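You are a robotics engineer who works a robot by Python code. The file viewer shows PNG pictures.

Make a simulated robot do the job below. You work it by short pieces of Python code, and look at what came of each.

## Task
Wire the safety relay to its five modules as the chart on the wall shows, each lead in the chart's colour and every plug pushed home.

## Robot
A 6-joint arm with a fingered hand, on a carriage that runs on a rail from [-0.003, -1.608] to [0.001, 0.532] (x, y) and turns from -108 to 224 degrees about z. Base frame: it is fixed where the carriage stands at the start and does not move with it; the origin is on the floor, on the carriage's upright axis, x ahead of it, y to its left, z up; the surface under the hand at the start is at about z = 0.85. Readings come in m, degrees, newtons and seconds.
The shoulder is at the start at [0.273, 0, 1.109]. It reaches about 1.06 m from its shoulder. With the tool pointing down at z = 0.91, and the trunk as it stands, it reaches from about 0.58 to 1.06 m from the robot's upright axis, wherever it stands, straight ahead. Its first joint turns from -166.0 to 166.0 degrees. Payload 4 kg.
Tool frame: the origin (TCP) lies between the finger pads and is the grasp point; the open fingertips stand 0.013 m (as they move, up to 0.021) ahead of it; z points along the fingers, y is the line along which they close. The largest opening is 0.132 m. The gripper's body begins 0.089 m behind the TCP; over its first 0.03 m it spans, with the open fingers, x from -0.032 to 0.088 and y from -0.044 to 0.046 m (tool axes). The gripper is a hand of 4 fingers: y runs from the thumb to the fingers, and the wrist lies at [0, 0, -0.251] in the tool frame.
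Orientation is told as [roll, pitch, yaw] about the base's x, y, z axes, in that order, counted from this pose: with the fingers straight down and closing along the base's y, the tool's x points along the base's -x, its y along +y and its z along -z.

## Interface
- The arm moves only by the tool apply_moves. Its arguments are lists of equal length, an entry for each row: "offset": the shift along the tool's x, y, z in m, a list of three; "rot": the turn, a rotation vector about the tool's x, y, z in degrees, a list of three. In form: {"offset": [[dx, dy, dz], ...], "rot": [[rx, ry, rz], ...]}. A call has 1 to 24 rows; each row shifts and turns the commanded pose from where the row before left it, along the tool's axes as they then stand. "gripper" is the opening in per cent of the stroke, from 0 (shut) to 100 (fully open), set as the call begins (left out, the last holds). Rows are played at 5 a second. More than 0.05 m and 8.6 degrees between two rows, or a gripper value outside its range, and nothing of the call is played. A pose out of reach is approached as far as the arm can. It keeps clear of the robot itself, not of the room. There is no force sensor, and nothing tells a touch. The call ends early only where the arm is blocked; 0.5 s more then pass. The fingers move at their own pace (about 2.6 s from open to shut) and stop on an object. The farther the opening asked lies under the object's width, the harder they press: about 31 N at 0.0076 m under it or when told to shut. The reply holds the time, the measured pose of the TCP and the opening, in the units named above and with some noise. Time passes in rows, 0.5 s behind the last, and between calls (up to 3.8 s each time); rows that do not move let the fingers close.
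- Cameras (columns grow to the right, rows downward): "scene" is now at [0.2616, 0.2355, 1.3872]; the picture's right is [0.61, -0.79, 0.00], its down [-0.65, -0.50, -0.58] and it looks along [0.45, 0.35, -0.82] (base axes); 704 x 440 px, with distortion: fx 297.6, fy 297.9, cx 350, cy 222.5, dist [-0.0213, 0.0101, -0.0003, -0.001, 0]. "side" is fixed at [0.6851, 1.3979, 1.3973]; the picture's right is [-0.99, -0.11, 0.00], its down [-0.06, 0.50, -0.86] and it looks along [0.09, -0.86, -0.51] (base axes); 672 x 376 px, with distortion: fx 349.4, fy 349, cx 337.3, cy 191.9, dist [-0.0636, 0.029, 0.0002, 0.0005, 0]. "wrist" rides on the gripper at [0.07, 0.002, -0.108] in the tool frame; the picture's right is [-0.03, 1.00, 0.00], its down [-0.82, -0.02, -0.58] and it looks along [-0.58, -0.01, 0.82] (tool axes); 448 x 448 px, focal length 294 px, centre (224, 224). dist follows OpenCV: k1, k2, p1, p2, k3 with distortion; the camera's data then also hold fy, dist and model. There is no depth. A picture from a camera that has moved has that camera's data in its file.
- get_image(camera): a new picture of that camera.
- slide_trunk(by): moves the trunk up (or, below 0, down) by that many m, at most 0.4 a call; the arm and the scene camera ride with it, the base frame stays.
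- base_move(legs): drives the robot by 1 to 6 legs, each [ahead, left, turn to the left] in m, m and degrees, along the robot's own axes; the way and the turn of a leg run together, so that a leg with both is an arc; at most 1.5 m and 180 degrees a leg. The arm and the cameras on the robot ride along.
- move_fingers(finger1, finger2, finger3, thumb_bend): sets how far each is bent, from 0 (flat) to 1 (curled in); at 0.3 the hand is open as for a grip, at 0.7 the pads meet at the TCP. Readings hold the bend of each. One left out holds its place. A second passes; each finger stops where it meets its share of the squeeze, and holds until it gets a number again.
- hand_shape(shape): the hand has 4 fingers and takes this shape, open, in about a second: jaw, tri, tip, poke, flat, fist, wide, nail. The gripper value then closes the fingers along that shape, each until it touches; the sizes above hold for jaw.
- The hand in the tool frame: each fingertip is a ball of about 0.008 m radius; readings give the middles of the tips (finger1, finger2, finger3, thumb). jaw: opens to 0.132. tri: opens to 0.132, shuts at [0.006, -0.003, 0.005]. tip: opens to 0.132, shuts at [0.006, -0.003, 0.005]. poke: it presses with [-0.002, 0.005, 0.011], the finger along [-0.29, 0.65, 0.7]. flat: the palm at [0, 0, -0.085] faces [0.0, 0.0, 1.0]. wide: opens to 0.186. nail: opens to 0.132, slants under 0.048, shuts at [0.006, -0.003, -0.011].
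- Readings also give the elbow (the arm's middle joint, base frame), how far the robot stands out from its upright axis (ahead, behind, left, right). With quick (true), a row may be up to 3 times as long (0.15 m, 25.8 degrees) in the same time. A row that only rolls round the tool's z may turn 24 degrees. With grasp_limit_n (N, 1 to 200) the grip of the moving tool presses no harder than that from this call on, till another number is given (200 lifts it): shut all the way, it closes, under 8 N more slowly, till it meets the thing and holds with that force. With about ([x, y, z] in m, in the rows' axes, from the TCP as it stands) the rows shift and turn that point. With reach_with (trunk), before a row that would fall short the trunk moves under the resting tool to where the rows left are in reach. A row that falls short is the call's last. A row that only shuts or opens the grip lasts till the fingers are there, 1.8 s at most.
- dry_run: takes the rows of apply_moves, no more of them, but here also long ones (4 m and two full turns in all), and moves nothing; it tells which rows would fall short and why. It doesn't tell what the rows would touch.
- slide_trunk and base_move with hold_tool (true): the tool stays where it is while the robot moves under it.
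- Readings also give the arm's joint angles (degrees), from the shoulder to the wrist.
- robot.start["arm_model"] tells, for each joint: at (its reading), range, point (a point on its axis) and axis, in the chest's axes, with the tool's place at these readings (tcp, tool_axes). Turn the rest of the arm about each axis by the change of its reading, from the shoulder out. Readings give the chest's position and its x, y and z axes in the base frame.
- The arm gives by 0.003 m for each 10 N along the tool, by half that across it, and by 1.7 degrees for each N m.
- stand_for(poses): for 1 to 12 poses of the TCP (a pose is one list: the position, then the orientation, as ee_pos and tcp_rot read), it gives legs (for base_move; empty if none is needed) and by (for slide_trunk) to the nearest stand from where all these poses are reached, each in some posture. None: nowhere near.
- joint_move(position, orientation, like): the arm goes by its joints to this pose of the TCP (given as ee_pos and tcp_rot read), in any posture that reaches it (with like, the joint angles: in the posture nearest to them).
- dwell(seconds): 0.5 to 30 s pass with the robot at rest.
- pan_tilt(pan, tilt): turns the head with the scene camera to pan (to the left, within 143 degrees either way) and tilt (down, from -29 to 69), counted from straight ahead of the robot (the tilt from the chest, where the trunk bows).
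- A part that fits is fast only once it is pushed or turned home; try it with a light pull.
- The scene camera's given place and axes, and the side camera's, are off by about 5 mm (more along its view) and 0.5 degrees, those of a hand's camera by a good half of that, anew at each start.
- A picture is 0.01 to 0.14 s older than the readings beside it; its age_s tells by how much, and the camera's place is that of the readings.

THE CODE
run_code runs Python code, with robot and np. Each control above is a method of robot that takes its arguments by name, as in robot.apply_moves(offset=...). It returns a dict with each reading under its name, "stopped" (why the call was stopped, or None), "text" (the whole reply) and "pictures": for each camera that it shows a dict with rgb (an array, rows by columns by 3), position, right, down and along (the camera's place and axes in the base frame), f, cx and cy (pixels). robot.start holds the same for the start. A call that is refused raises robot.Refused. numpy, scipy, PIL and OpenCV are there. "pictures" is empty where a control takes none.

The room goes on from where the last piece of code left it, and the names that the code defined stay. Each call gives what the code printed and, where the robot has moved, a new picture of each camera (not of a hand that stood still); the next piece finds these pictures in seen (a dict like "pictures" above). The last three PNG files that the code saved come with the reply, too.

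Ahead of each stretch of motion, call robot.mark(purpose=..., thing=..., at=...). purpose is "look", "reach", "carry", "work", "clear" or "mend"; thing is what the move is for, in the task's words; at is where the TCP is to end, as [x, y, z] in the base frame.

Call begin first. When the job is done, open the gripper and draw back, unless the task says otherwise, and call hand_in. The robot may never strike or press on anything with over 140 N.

Request:
begin()

```text
The code runs in /workdir/runs/start0.
time: 0.0
ee_pos: [0.5605, 0.4955, 1.1509]
tcp_rot: [0.1, 0.1, -0.1]
grip_width: 0.1317
shape: jaw
bend: [0.3, 0.3, 0.3, 0.3]
fingertips: [[0.0174, 0.0741, 0.0045], [-0.0179, 0.0744, 0.0048], [-0.018, -0.0746, 0.0048], [0.0181, -0.0734, 0.0045]]
joint angles: [-59.9, 23.2, 0.0, 85.3, 0.0, 71.4, -30.1]
elbow: [0.3746, 0.1775, 1.482]
trunk travel left (down, up): [-0.425, 0.203]
robot x, y, heading: [0.0006, 0.0019, 0.0]
stands out: [0.616, 0.3, 0.762, 1.839]
chest position: [0.273, 0.0005, 1.1097]
chest axes: [[1.0, 0.0, 0.0], [0.0, 1.0, 0.0], [0.0, 0.0, 1.0]]
head pan, tilt: [37.8, 54.9]
at 0 s; pictures: scene, wrist, side
```

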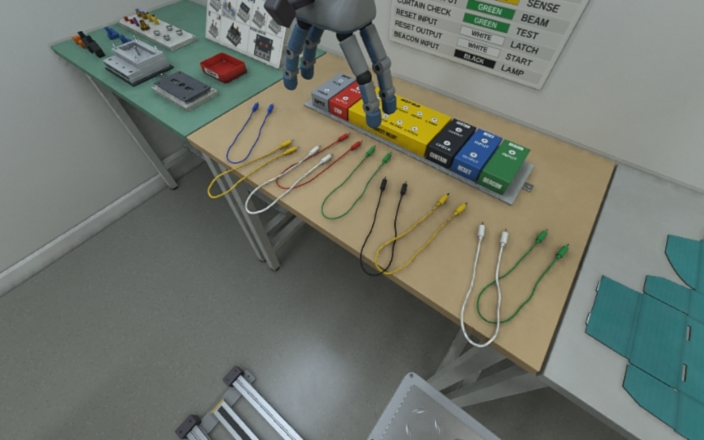

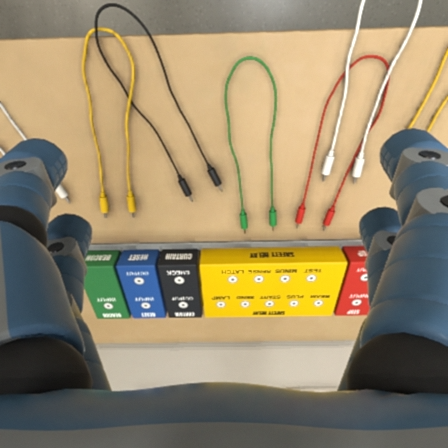

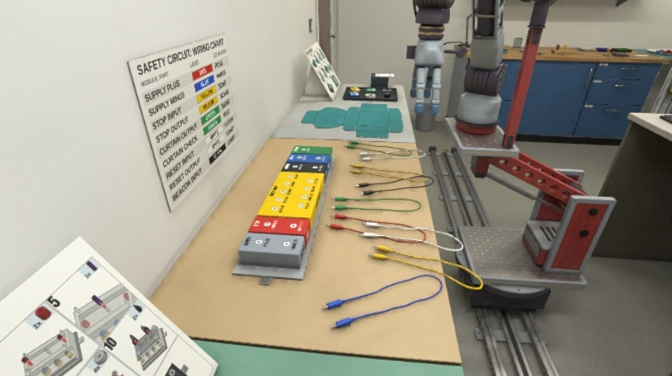

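```python
import os, cv2
from PIL import Image
print(os.getcwd(), os.listdir('.'))
print(robot.start.keys())
for k,v in robot.start.items():
    if k not in ('pictures',): print(k, v)
for k,p in robot.start['pictures'].items():
    print(k, {a:(b if a!='rgb' else b.shape) for a,b in p.items()})
def up(img, box, s, name):
    x0,y0,x1,y1 = box
    c = img[y0:y1, x0:x1]
    c = cv2.resize(c, None, fx=s, fy=s, interpolation=cv2.INTER_CUBIC)
    Image.fromarray(c).save(name)
P0 = robot.start['pictures']
up(P0['side']['rgb'], (110,20,260,220), 6, 'a.png')
up(P0['wrist']['rgb'], (60,220,400,330), 4, 'b.png')
up(P0['scene']['rgb'], (200,0,620,360), 3, 'c.png')
```

```text
/workdir/runs/start0 ['now.json', '.link', '.new', '.mark', '.shown', 'printed.txt', 'pics']
dict_keys(['stopped', 'text', 'time', 'ee_pos', 'tcp_rot', 'grip_width', 'shape', 'bend', 'fingertips', 'joint angles', 'elbow', 'trunk travel left (down, up)', 'robot x, y, heading', 'stands out', 'chest position', 'chest axes', 'head pan, tilt', 'pictures', 'arm_model'])
stopped None
text time: 0.0
ee_pos: [0.5605, 0.4955, 1.1509]
tcp_rot: [0.1, 0.1, -0.1]
grip_width: 0.1317
shape: jaw
bend: [0.3, 0.3, 0.3, 0.3]
fingertips: [[0.0174, 0.0741, 0.0045], [-0.0179, 0.0744, 0.0048], [-0.018, -0.0746, 0.0048], [0.0181, -0.0734, 0.0045]]
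joint angles: [-59.9, 23.2, 0.0, 85.3, 0.0, 71.4, -30.1]
elbow: [0.3746, 0.1775, 1.482]
trunk travel left (down, up): [-0.425, 0.203]
robot x, y, heading: [0.0006, 0.0019, 0.0]
stands out: [0.616, 0.3, 0.762, 1.839]
chest position: [0.273, 0.0005, 1.1097]
chest axes: [[1.0, 0.0, 0.0], [0.0, 1.0, 0.0], [0.0, 0.0, 1.0]]
head pan, tilt: [37.8, 54.9]
time 0.0
ee_pos [0.5605, 0.4955, 1.1509]
tcp_rot [0.1, 0.1, -0.1]
grip_width 0.1317
shape jaw
bend [0.3, 0.3, 0.3, 0.3]
fingertips [[0.0174, 0.0741, 0.0045], [-0.0179, 0.0744, 0.0048], [-0.018, -0.0746, 0.0048], [0.0181, -0.0734, 0.0045]]
joint angles [-59.9, 23.2, 0.0, 85.3, 0.0, 71.4, -30.1]
elbow [0.3746, 0.1775, 1.482]
trunk travel left (down, up) [-0.425, 0.203]
robot x, y, heading [0.0006, 0.0019, 0.0]
stands out [0.616, 0.3, 0.762, 1.839]
chest position [0.273, 0.0005, 1.1097]
chest axes [[1.0, 0.0, 0.0], [0.0, 1.0, 0.0], [0.0, 0.0, 1.0]]
head pan, tilt [37.8, 54.9]
arm_model {'at': [-59.88, 23.25, 0.0, 85.3, -0.01, 71.45, -30.12], 'range': [[-164.0, 164.0], [-84.0, 118.0], [0.0, 0.0], [2.0, 147.0], [-164.0, 164.0], [-115.0, 115.0], [-172.0, 172.0]], 'point': [[0.0, 0.0, -0.1625], [0.0, 0.0, 0.0], [0.0252, 0.0434, 0.1169], [0.1024, 0.1766, 0.3738], [0.1661, 0.2863, 0.3735], [0.2877, 0.4959, 0.2921], [0.2877, 0.4959, 0.2221]], 'axis': [[0.0, 0.0, -1.0], [-0.865, 0.5018, 0.0], [0.0, 0.0, 0.0], [-0.865, 0.5018, 0.0], [0.4757, 0.82, -0.3181], [-0.865, 0.5018, -0.0001], [0.0001, 0.0, -1.0]], 'slides': [False, False, False, False, False, False, False], 'tcp': [0.2877, 0.4959, 0.0408], 'tool_axes': [[-1.0, 0.0, -0.0001], [0.0, 1.0, 0.0], [0.0001, 0.0, -1.0]]}
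scene {'position': array([0.2616, 0.2355, 1.3872]), 'right': array([ 0.6136, -0.7896,  0.    ]), 'down': array([-0.6459, -0.5019, -0.5752]), 'along': array([ 0.4542,  0.3529, -0.818 ]), 'f': 297.6, 'cx': 350.0, 'cy': 222.5, 'fy': 297.9, 'dist': array([-0.0213,  0.0101, -0.0003, -0.001 ,  0.    ]), 'model': 'radial', 'age_s': 0.021, 'rgb': (440, 704, 3)}
wrist {'position': array([0.4924, 0.4973, 1.2578]), 'right': array([ 2.580e-02,  9.997e-01, -1.000e-04]), 'down': array([ 0.8171, -0.0211,  0.5761]), 'along': array([ 0.5759, -0.015 , -0.8174]), 'f': 294.5, 'cx': 224.0, 'cy': 224.0, 'age_s': 0.018, 'rgb': (448, 448, 3)}
side {'position': array([0.6851, 1.3979, 1.3973]), 'right': array([-0.9941, -0.1088,  0.    ]), 'down': array([-0.055 ,  0.503 , -0.8625]), 'along': array([ 0.0938, -0.8574, -0.506 ]), 'f': 349.4, 'cx': 337.3, 'cy': 191.9, 'fy': 349.0, 'dist': array([-0.0636,  0.029 ,  0.0002,  0.0005,  0.    ]), 'model': 'radial', 'age_s': 0.065, 'rgb': (376, 672, 3)}
at 0 s; pictures: a.png, b.png, c.png
```

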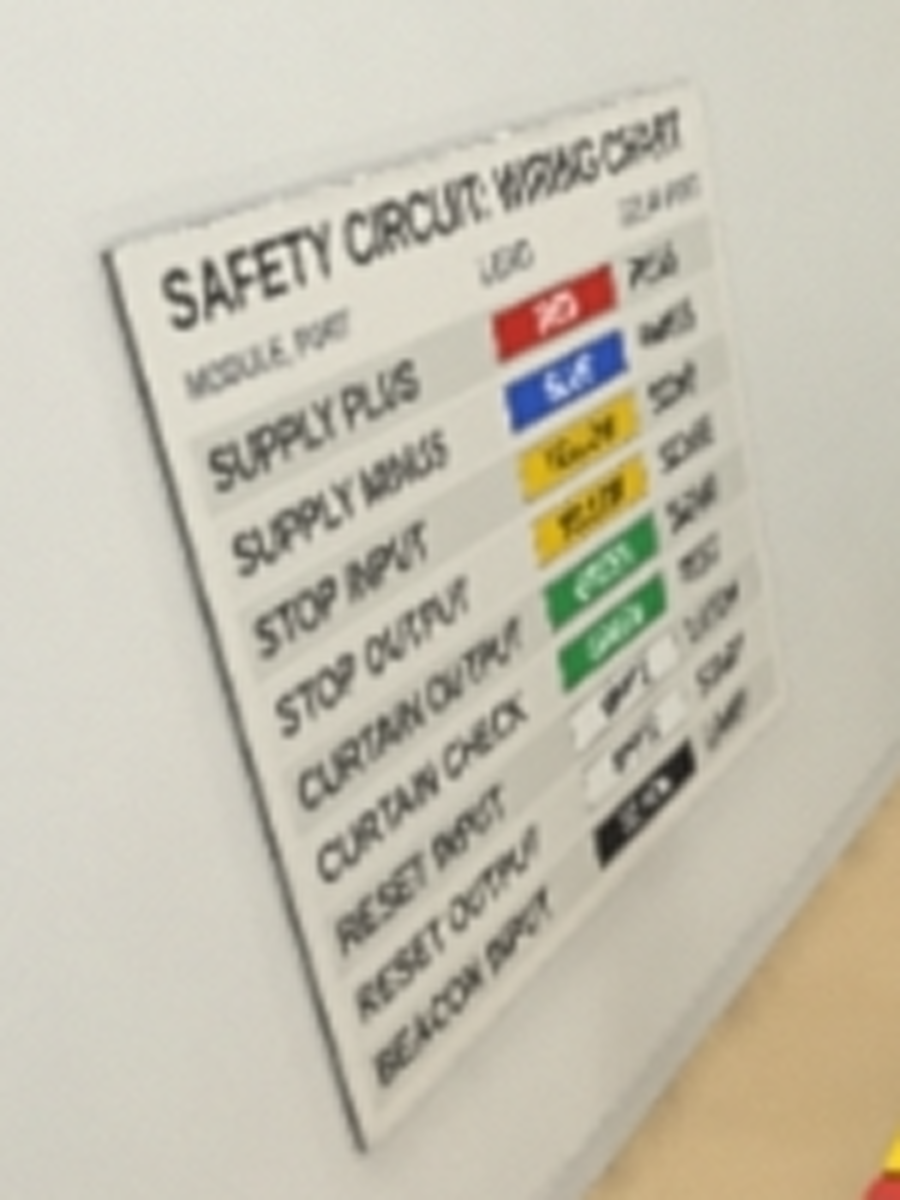

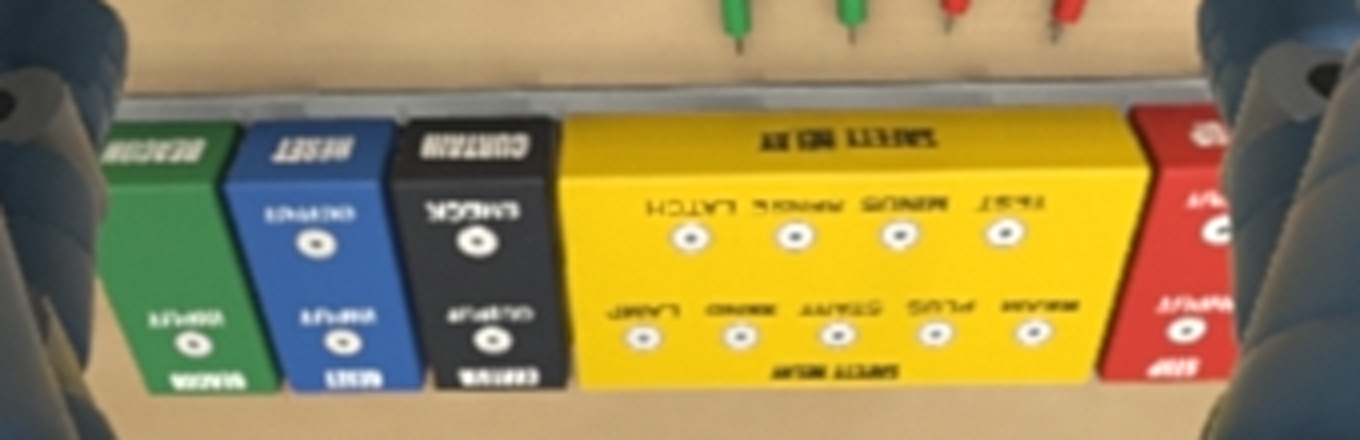

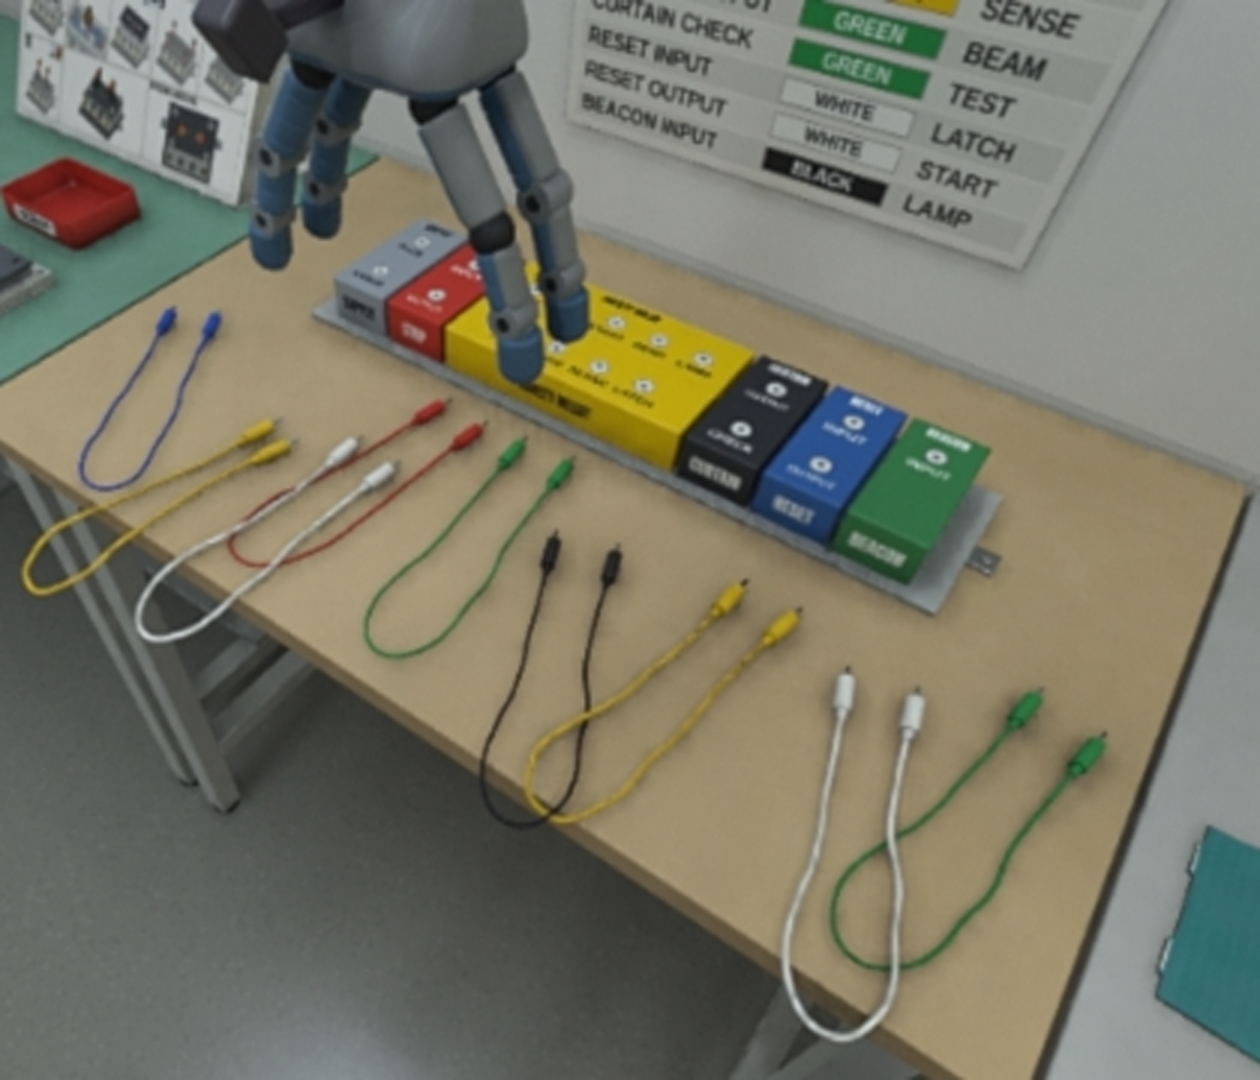

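```python
import time, pickle
from scipy.spatial.transform import Rotation as Rot
LOG=[]
def grab(cam, n=4):
    ims=[]; pos=[]; Rs=[]; tp=[]; tr=[]
    for i in range(n):
        r=robot.get_image(camera=cam)
        p=r['pictures'][cam]
        ims.append(p['rgb'].astype(np.float32)); pos.append(p['position']); Rs.append(np.array([p['right'],p['down'],p['along']]).T)
        if 'ee_pos' in r: tp.append(r['ee_pos']); tr.append(r['tcp_rot'])
    d=dict(p); d['rgb']=np.clip(np.mean(ims,0)+0.5,0,255).astype(np.uint8); d['position']=np.mean(pos,0)
    d['R']=Rot.from_matrix(np.array(Rs)).mean().as_matrix(); d['cam']=cam
    d['poss']=np.array(pos); d['tp']=np.array(tp); d['tr']=np.array(tr); d['reply']={k:v for k,v in r.items() if k!='pictures'}
    LOG.append(d); d['id']=len(LOG)-1
    return d
t=time.time()
W0=grab('wrist',6); S0=grab('scene',6); D0=grab('side',6)
print(time.time()-t, W0['reply'])
print(W0['poss'], W0['tp'], W0['tr'], S0['poss'])
robot.mark(purpose='look', thing='the chart on the wall', at=[0.5605,0.4955,1.1509])
r=robot.pan_tilt(pan=24, tilt=39)
print(r['text'])
S1=grab('scene',6)
up(S1['rgb'], (180,0,500,200), 4, 'a.png')
```

```text
8.699799060821533 {'stopped': None, 'text': 'taken', 'taken': ''}
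[[0.4924 0.4973 1.2578]
 [0.4924 0.4973 1.2578]
 [0.4924 0.4973 1.2578]
 [0.4924 0.4973 1.2578]
 [0.4924 0.4973 1.2578]
 [0.4924 0.4973 1.2578]] [] [] [[0.2616 0.2355 1.3872]
 [0.2616 0.2355 1.3872]
 [0.2616 0.2355 1.3872]
 [0.2616 0.2355 1.3872]
 [0.2616 0.2355 1.3872]
 [0.2616 0.2355 1.3872]]
time: 1.2
ee_pos: [0.5605, 0.4956, 1.1509]
tcp_rot: [0.1, 0.1, -0.1]
grip_width: 0.1317
shape: jaw
bend: [0.3, 0.3, 0.3, 0.3]
fingertips: [[0.0174, 0.0741, 0.0045], [-0.0179, 0.0744, 0.0048], [-0.018, -0.0746, 0.0048], [0.0181, -0.0734, 0.0045]]
joint angles: [-59.9, 23.2, 0.0, 85.3, 0.0, 71.4, -30.1]
elbow: [0.3746, 0.1775, 1.482]
trunk travel left (down, up): [-0.425, 0.203]
robot x, y, heading: [0.0006, 0.0019, 0.0]
stands out: [0.616, 0.3, 0.762, 1.839]
chest position: [0.273, 0.0005, 1.1097]
chest axes: [[1.0, 0.0, 0.0], [0.0, 1.0, 0.0], [0.0, 0.0, 1.0]]
head pan, tilt: [24.0, 39.0]
at 1 s; pictures: scene, wrist, side, a.png
```

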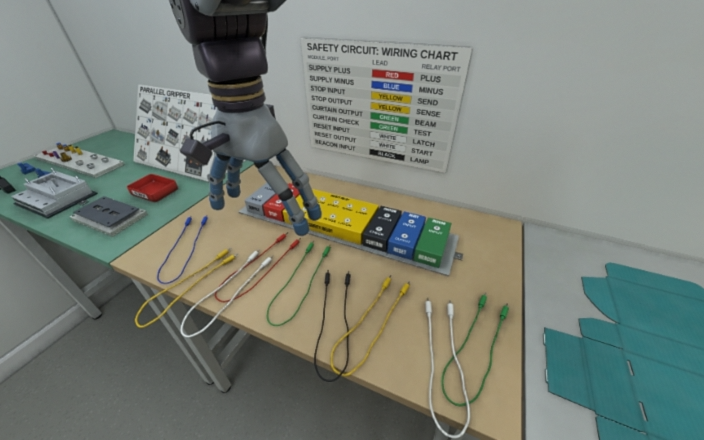

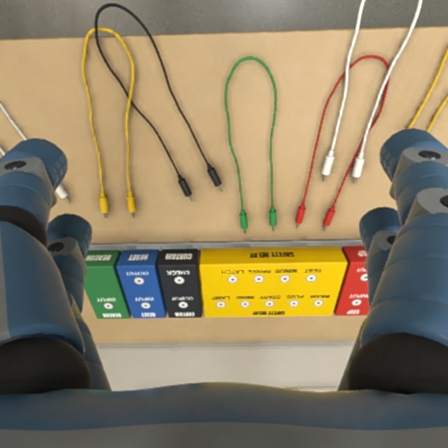

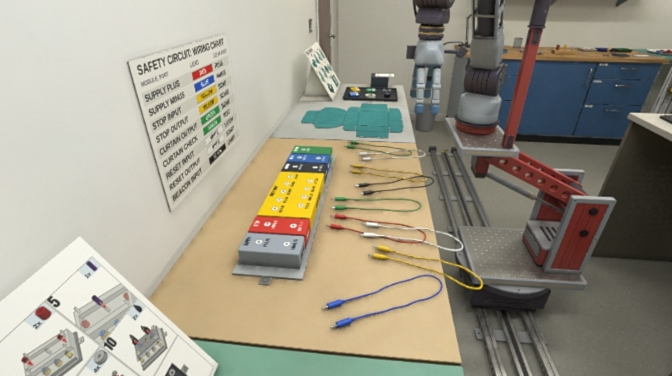

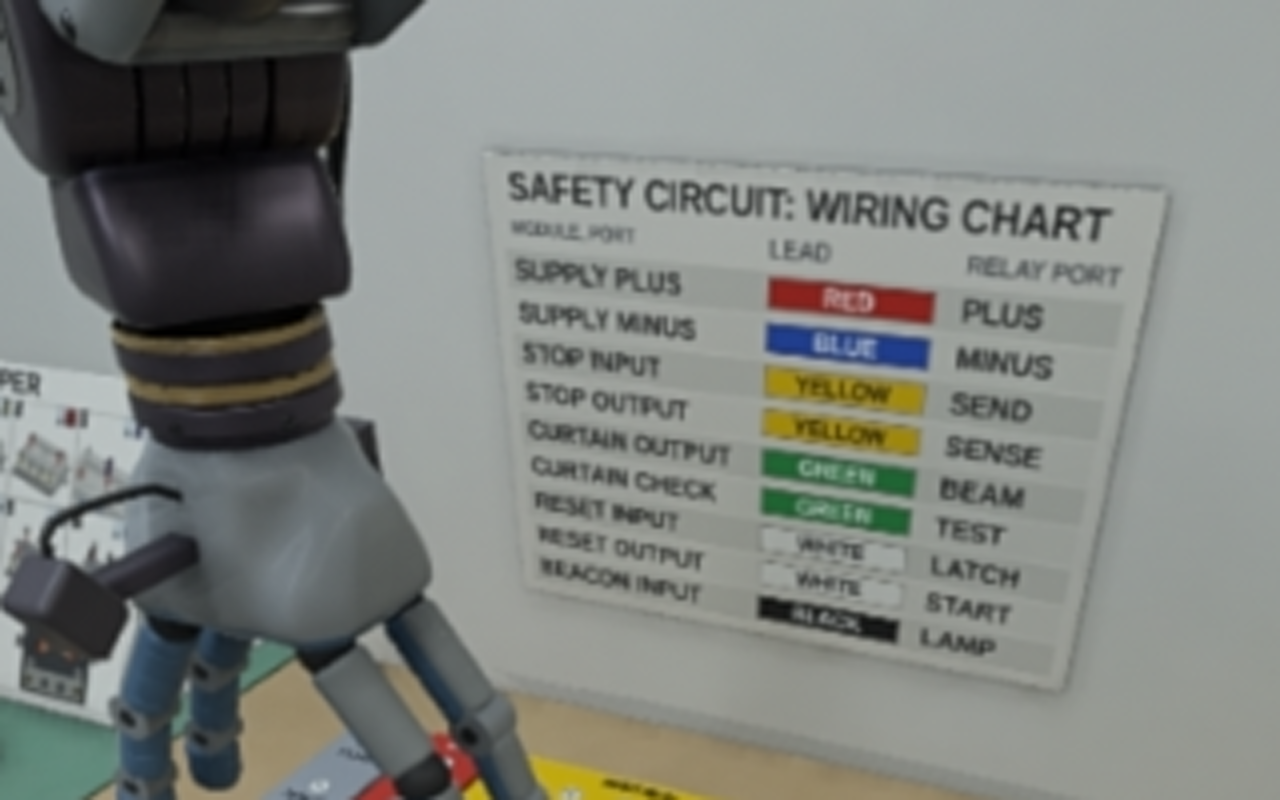

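```python
def camR(p):
    if 'R' in p: return p['R']
    M=np.array([p['right'],p['down'],p['along']]).T
    u,s,vt=np.linalg.svd(M); return u@vt
def Kof(p): return np.array([[p['f'],0,p['cx']],[0,p.get('fy',p['f']),p['cy']],[0,0,1.]])
def proj(p,X):
    X=np.atleast_2d(np.array(X,float)); Xc=(X-p['position'])@camR(p)
    d=p.get('dist',np.zeros(5))
    return cv2.projectPoints(Xc,np.zeros(3),np.zeros(3),Kof(p),np.array(d,float))[0].reshape(-1,2)
def ray(p,uv):
    uv=np.atleast_2d(np.array(uv,float))
    n=cv2.undistortPoints(uv.reshape(-1,1,2),Kof(p),np.array(p.get('dist',np.zeros(5)),float)).reshape(-1,2)
    d=np.c_[n,np.ones(len(n))]@camR(p).T
    return d/np.linalg.norm(d,axis=1,keepdims=True)
def onz(p,uv,z):
    d=ray(p,uv); t=(z-p['position'][2])/d[:,2]
    return p['position']+d*t[:,None]
def tri(obs):
    A=np.zeros((3,3)); b=np.zeros(3)
    for p,uv in obs:
        d=ray(p,uv)[0]; M=np.eye(3)-np.outer(d,d); A+=M; b+=M@p['position']
    X=np.linalg.solve(A,b)
    return X,[np.round(proj(p,X)[0]-uv,1) for p,uv in obs]
def zoom(p,box,s,name=None,pts=None,grid=20):
    img=p['rgb'] if isinstance(p,dict) else p
    x0,y0,x1,y1=[int(v) for v in box]
    x0=max(x0,0);y0=max(y0,0);x1=min(x1,img.shape[1]);y1=min(y1,img.shape[0])
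    c=cv2.resize(img[y0:y1,x0:x1],None,fx=s,fy=s,interpolation=cv2.INTER_CUBIC).copy()
    f=lambda u,v:(int(round((u-x0+0.5)*s-0.5)),int(round((v-y0+0.5)*s-0.5)))
    if grid:
        for u in range((x0//grid+1)*grid,x1,grid):
            a=f(u,y0)[0]; cv2.line(c,(a,0),(a,8),(255,0,255),1); cv2.putText(c,str(u),(a-12,20),0,0.4,(255,0,255),1)
        for v in range((y0//grid+1)*grid,y1,grid):
            a=f(x0,v)[1]; cv2.line(c,(0,a),(8,a),(255,0,255),1); cv2.putText(c,str(v),(10,a+4),0,0.4,(255,0,255),1)
    if pts is not None:
        for q in np.atleast_2d(pts): cv2.drawMarker(c,f(*q),(255,0,255),cv2.MARKER_CROSS,9,1)
    if name: Image.fromarray(c).save(name)
    return c
def ortho(p,z,xr=(0.38,0.95),yr=(-0.05,1.0),s=1400):
    ys=np.arange(yr[1],yr[0],-1/s); xs=np.arange(xr[1],xr[0],-1/s)
    Y,X=np.meshgrid(ys,xs); uv=proj(p,np.c_[X.ravel(),Y.ravel(),np.full(X.size,z)]).astype(np.float32)
    im=cv2.remap(p['rgb'],uv[:,0].reshape(X.shape),uv[:,1].reshape(X.shape),cv2.INTER_CUBIC)
    st=0.05 if s<2500 else 0.02
    for y in np.arange(np.ceil(yr[0]/st)*st,yr[1],st):
        a=int((yr[1]-y)*s); cv2.line(im,(a,0),(a,8),(255,0,255),1); cv2.putText(im,'%.2f'%y,(a-14,20),0,0.4,(255,0,255),1)
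    for x in np.arange(np.ceil(xr[0]/st)*st,xr[1],st):
        a=int((xr[1]-x)*s); cv2.line(im,(0,a),(8,a),(255,0,255),1); cv2.putText(im,'%.2f'%x,(10,a+4),0,0.4,(255,0,255),1)
    return im
zoom(S1,(230,170,470,290),6,'a.png')
zoom(D0,(220,135,420,335),6,'b.png')
Image.fromarray(ortho(S1,0.853)).save('c.png')
```

```text
at 1 s; pictures: a.png, b.png, c.png
```

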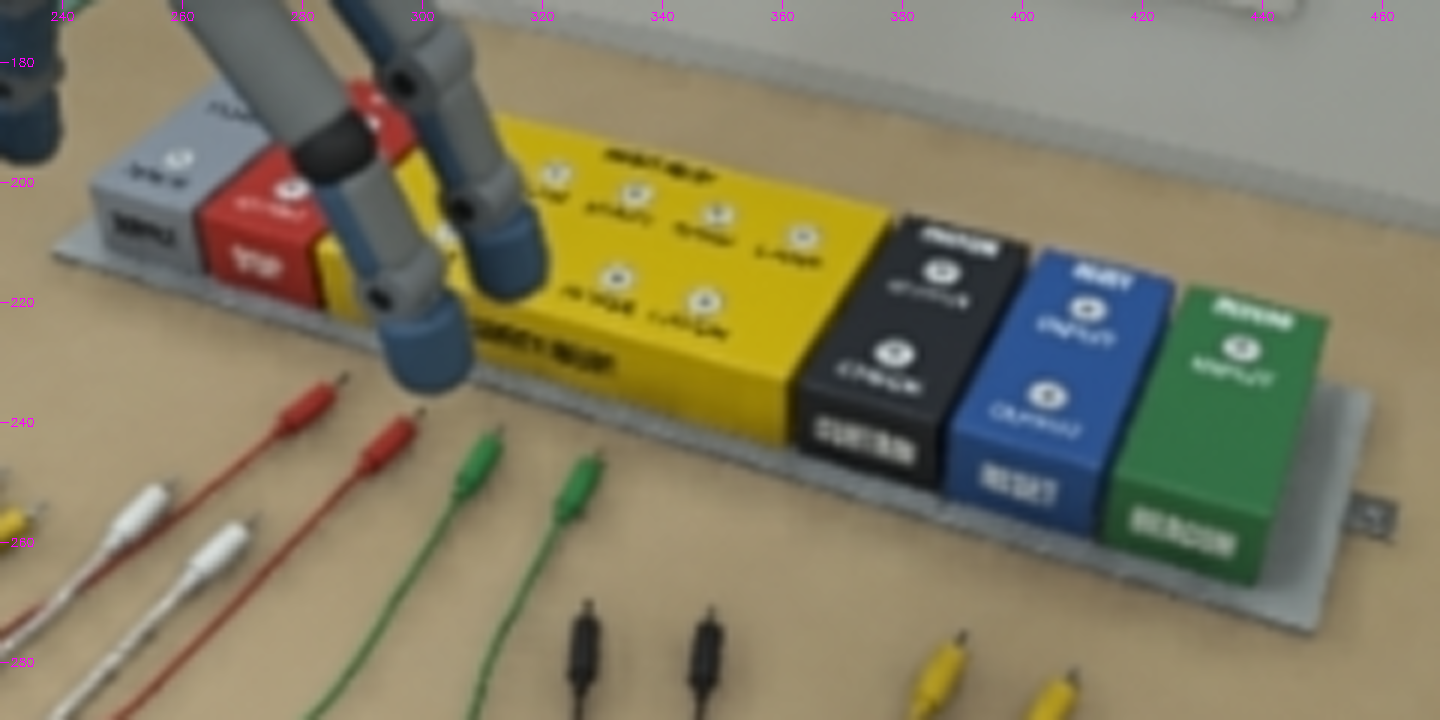

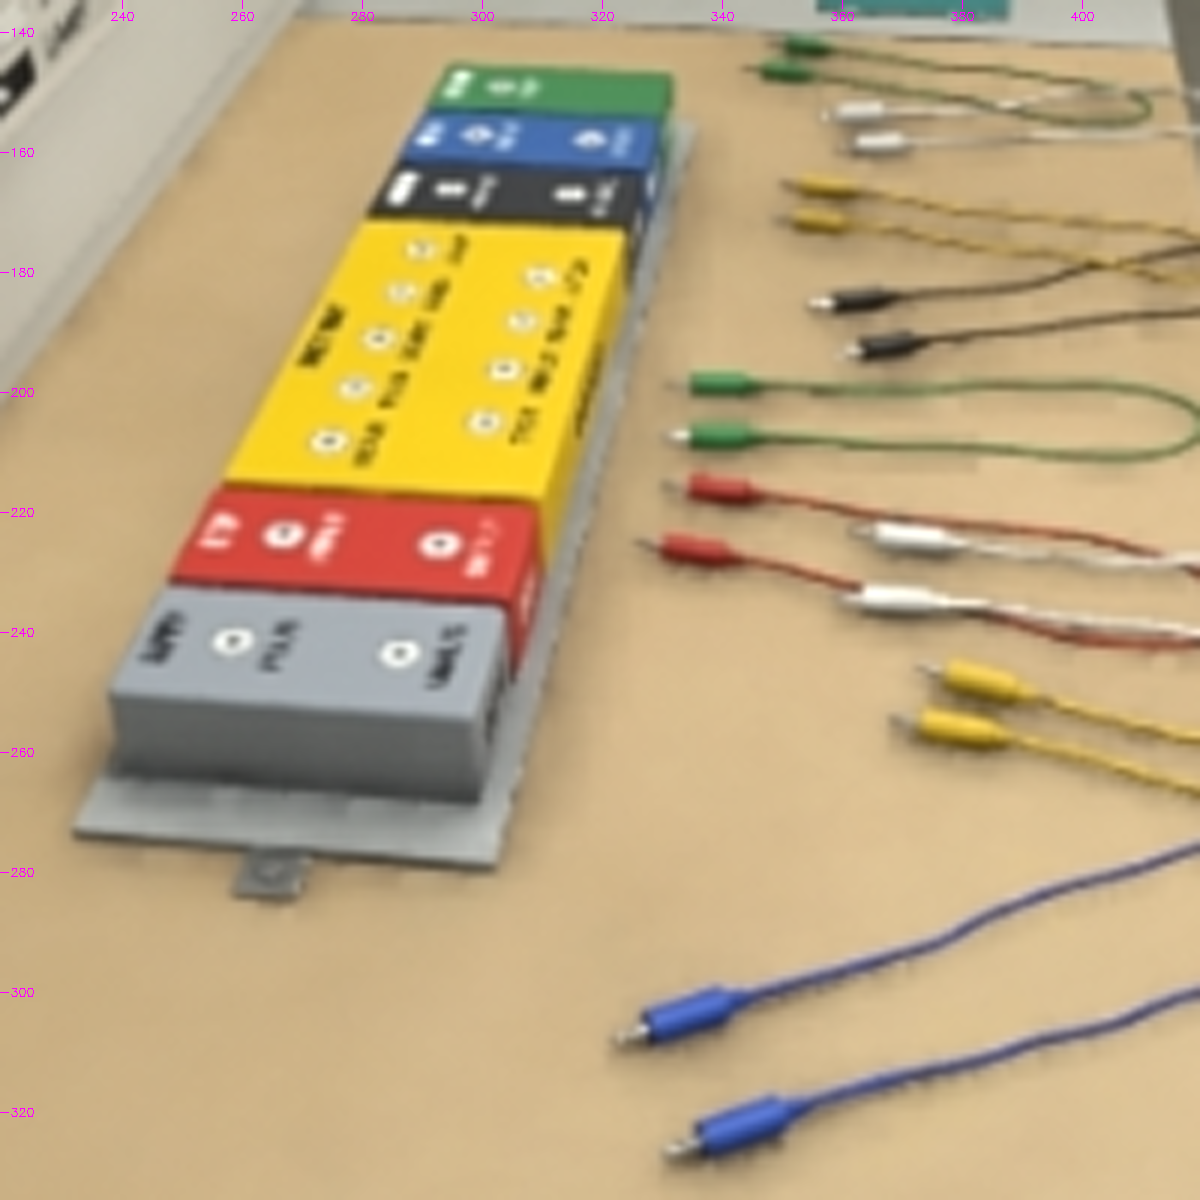

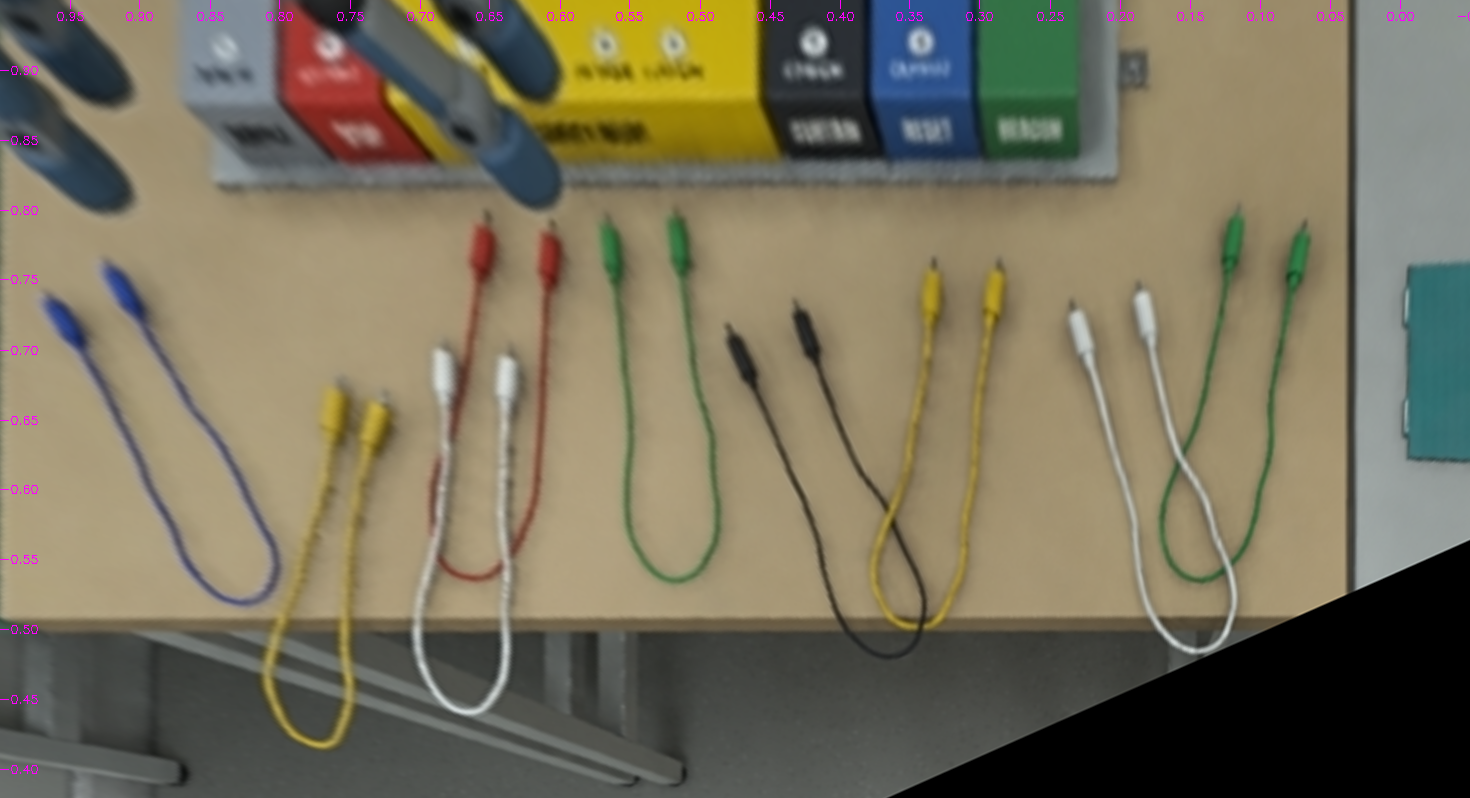

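```python
def uz(x,y,box,s): return np.array([(x+0.5)/s-0.5+box[0],(y+0.5)/s-0.5+box[1]])
obsS1={k:uz(*v,(230,170),6) for k,v in dict(sup_minus=(178,158),stop_out=(292,187),PLUS=(556,174),START=(636,193),SEND=(718,214),LAMP=(804,237),SENSE=(617,277),LATCH=(705,301),cur_out=(942,271),cur_check=(895,353),res_in=(1088,309),res_out=(1047,396),bea_in=(1241,348)).items()}
obsD={k:uz(*v,(220,135),6) for k,v in dict(sup_plus=(232,641),sup_minus=(399,653),stop_in=(284,534),stop_out=(440,544),BEAM=(329,441),PLUS=(355,387),START=(379,338),SEND=(401,292),LAMP=(422,249),TEST=(484,422),MINUS=(504,369),SENSE=(522,321),LATCH=(540,276),cur_out=(451,189),cur_check=(571,194),res_in=(478,134),res_out=(590,138),bea_in=(501,87)).items()}
obsW={k:uz(*v,(60,220),4) for k,v in dict(stop_in=(1186,330),BEAM=(1033,332),PLUS=(936,334),START=(838,335),SEND=(741,337),LAMP=(644,338),TEST=(1005,233),MINUS=(900,235),SENSE=(796,236),LATCH=(691,238),cur_out=(492,340),cur_check=(478,241),res_in=(343,342),res_out=(316,243),bea_in=(194,344)).items()}
obsS0={k:uz(*v,(200,0),3) for k,v in dict(sup_plus=(421,243),sup_minus=(379,272),stop_out=(436,295),START=(616,323),SEND=(658,340),LAMP=(704,358),SENSE=(598,367),LATCH=(644,385),cur_out=(776,390),cur_check=(741,429),res_in=(854,423),res_out=(821,465),bea_in=(936,457)).items()}
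SOCK={}
for k in obsD:
    o=[(p,d[k]) for p,d in ((W0,obsW),(S1,obsS1),(S0,obsS0),(D0,obsD)) if k in d]
    X,res=tri(o); SOCK[k]=X; print(k,np.round(X,4),res)
zoom(W0,(80,150,400,250),4,'a.png')
zoom(W0,(60,235,400,330),4,'b.png')
Image.fromarray(ortho(W0,0.855,xr=(0.45,0.85),yr=(0.2,0.85),s=2200)).save('c.png')
```

```text
sup_plus [0.9321 0.7942 0.8976] [array([ 0.2, -0.2]), array([0.2, 0.3])]
sup_minus [0.867  0.7933 0.8968] [array([-0.2, -0.2]), array([ 0.5, -0.1]), array([0.4, 0.4])]
stop_in [0.9294 0.7284 0.8996] [array([-0.2,  1.3]), array([0.6, 0.7])]
stop_out [0.8674 0.7233 0.898 ] [array([-0.2, -0.1]), array([0.2, 0.2]), array([0., 0.])]
BEAM [0.9294 0.6584 0.8994] [array([-0.2,  1.3]), array([0.6, 0.7])]
PLUS [0.9313 0.6109 0.8976] [array([-2.2,  1.2]), array([-1.1, -0.2]), array([0.2, 0.7])]
START [0.9321 0.5655 0.8979] [array([-2.2,  1.7]), array([-1. , -0.1]), array([-0.6,  0.5]), array([-0.1,  0.4])]
SEND [0.9321 0.5209 0.8983] [array([-2.1,  1.8]), array([-1. , -0.2]), array([-0.5,  0.7]), array([-0.1,  0.4])]
LAMP [0.9324 0.4753 0.8983] [array([-2.3,  2.1]), array([-0.9, -0.3]), array([-0.9,  1.1]), array([-0.2,  0.4])]
TEST [0.865  0.6362 0.8995] [array([-0.3,  1.5]), array([0.7, 0.7])]
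MINUS [0.8648 0.5912 0.8997] [array([-0.3,  1.6]), array([0.7, 0.7])]
SENSE [0.867  0.5434 0.898 ] [array([-2.3,  2. ]), array([-1. , -0.1]), array([-0.5,  0.4]), array([0.1, 0.6])]
LATCH [0.867  0.498  0.8986] [array([-2.4,  2.2]), array([-1. , -0.2]), array([-0.9,  0.9]), array([-0.1,  0.4])]
cur_out [0.9326 0.405  0.8981] [array([-2. ,  2.2]), array([-0.9,  0.1]), array([-0.8,  0.9]), array([-0.2,  0.3])]
cur_check [0.8671 0.4054 0.8985] [array([-2.5,  2.4]), array([-1., -0.]), array([-0.9,  1. ]), array([-0.2,  0.4])]
res_in [0.9326 0.3346 0.8982] [array([-2.4,  2.4]), array([-0.9,  0.1]), array([-1.1,  1. ]), array([-0.2,  0.4])]
res_out [0.8675 0.3349 0.8983] [array([-2.4,  2.7]), array([-0.7, -0.1]), array([-1.1,  1. ]), array([-0. ,  0.5])]
bea_in [0.9333 0.2648 0.8979] [array([-2.1,  2.6]), array([-0.9,  0.2]), array([-1.2,  1.4]), array([-0.3,  0.1])]
at 1 s; pictures: a.png, b.png, c.png
```

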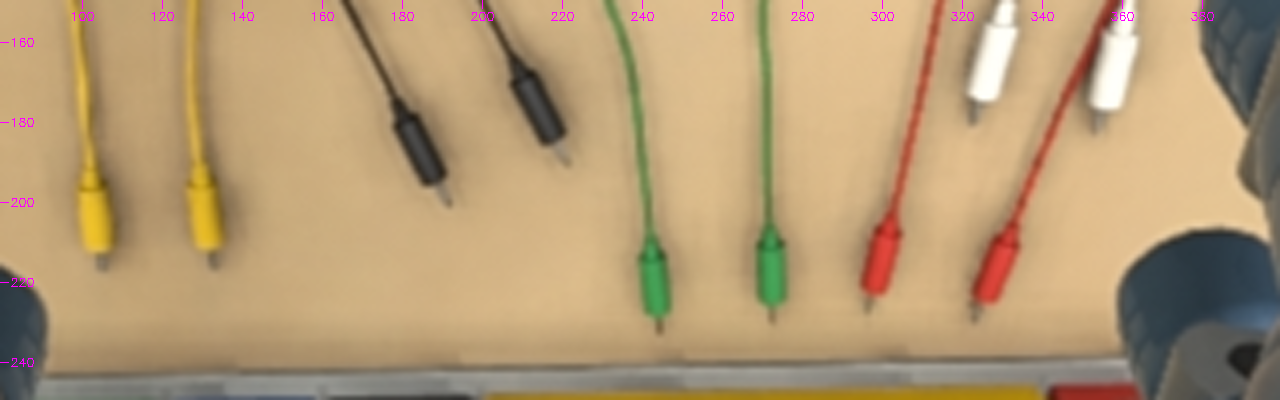

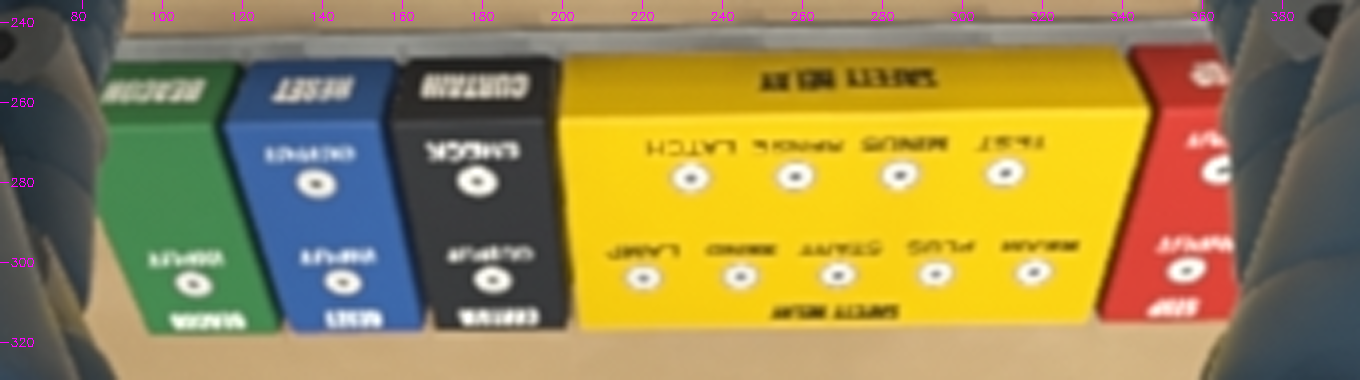

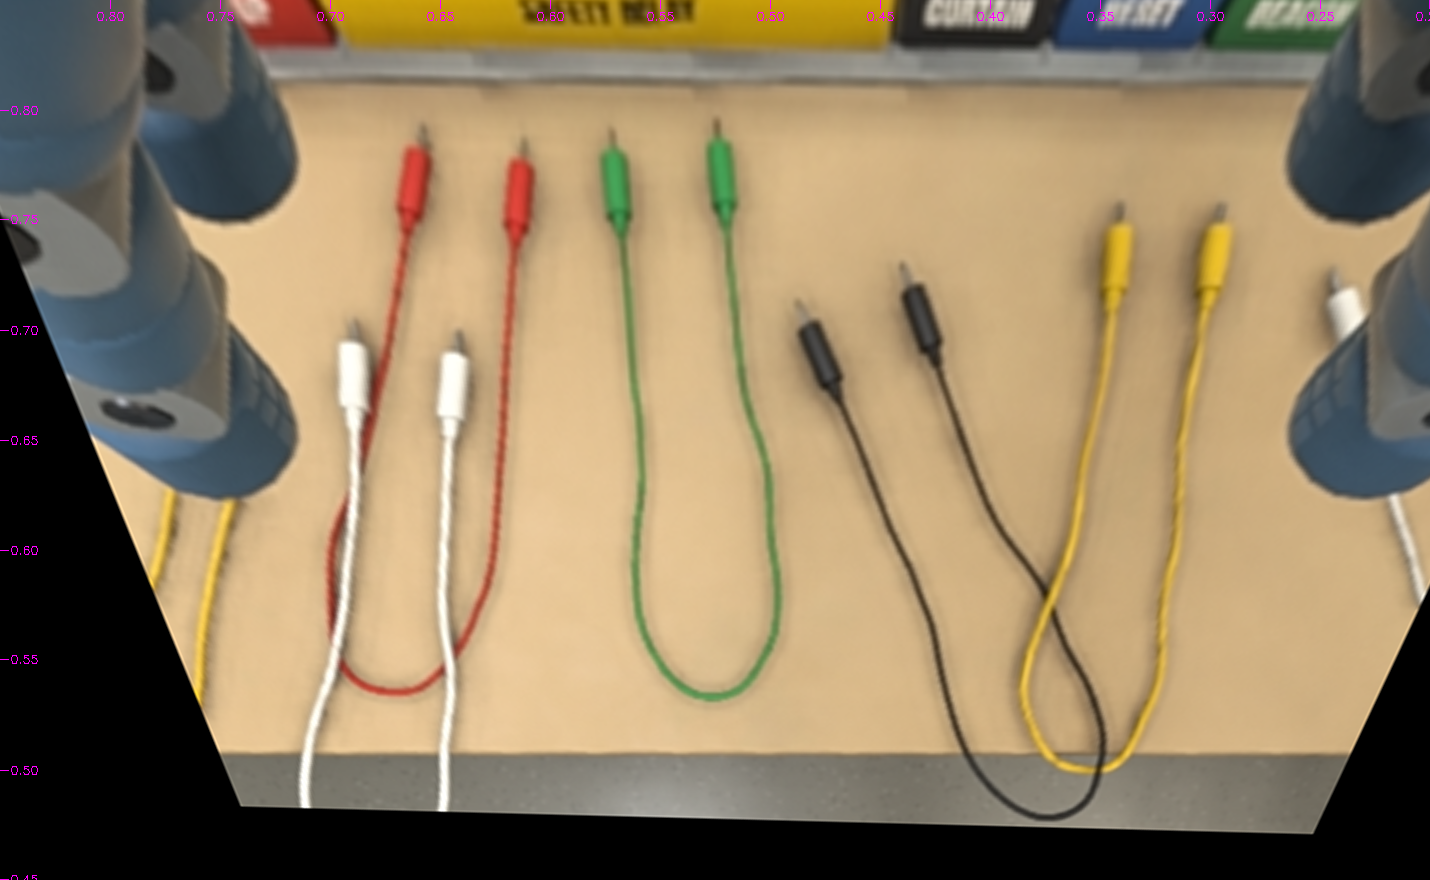

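```python
robot.mark(purpose='reach', thing='plug of a lead', at=[0.5605,0.4955,1.1509])
r=robot.hand_shape(shape='tip')
print(r['text'])
W1=grab('wrist',3); S2=grab('scene',3); D1=grab('side',3)
zoom(S2,(160,70,350,260),5,'a.png')
zoom(D1,(390,0,480,140),7,'b.png')
```

```text
time: 2.1
ee_pos: [0.5605, 0.4955, 1.1509]
tcp_rot: [0.1, 0.1, -0.1]
grip_width: 0.1317
shape: tip
bend: [0.3, 0.3, 0.3, 0.3]
fingertips: [[0.0174, 0.0741, 0.0045], [-0.0179, 0.0744, 0.0048], [-0.018, -0.0746, 0.0048], [0.0181, -0.0734, 0.0045]]
joint angles: [-59.9, 23.2, 0.0, 85.3, 0.0, 71.4, -30.1]
elbow: [0.3746, 0.1775, 1.482]
trunk travel left (down, up): [-0.425, 0.203]
robot x, y, heading: [0.0006, 0.0019, 0.0]
stands out: [0.616, 0.3, 0.762, 1.839]
chest position: [0.273, 0.0005, 1.1097]
chest axes: [[1.0, 0.0, 0.0], [0.0, 1.0, 0.0], [0.0, 0.0, 1.0]]
head pan, tilt: [24.0, 39.0]
at 2 s; pictures: scene, wrist, side, a.png, b.png
```

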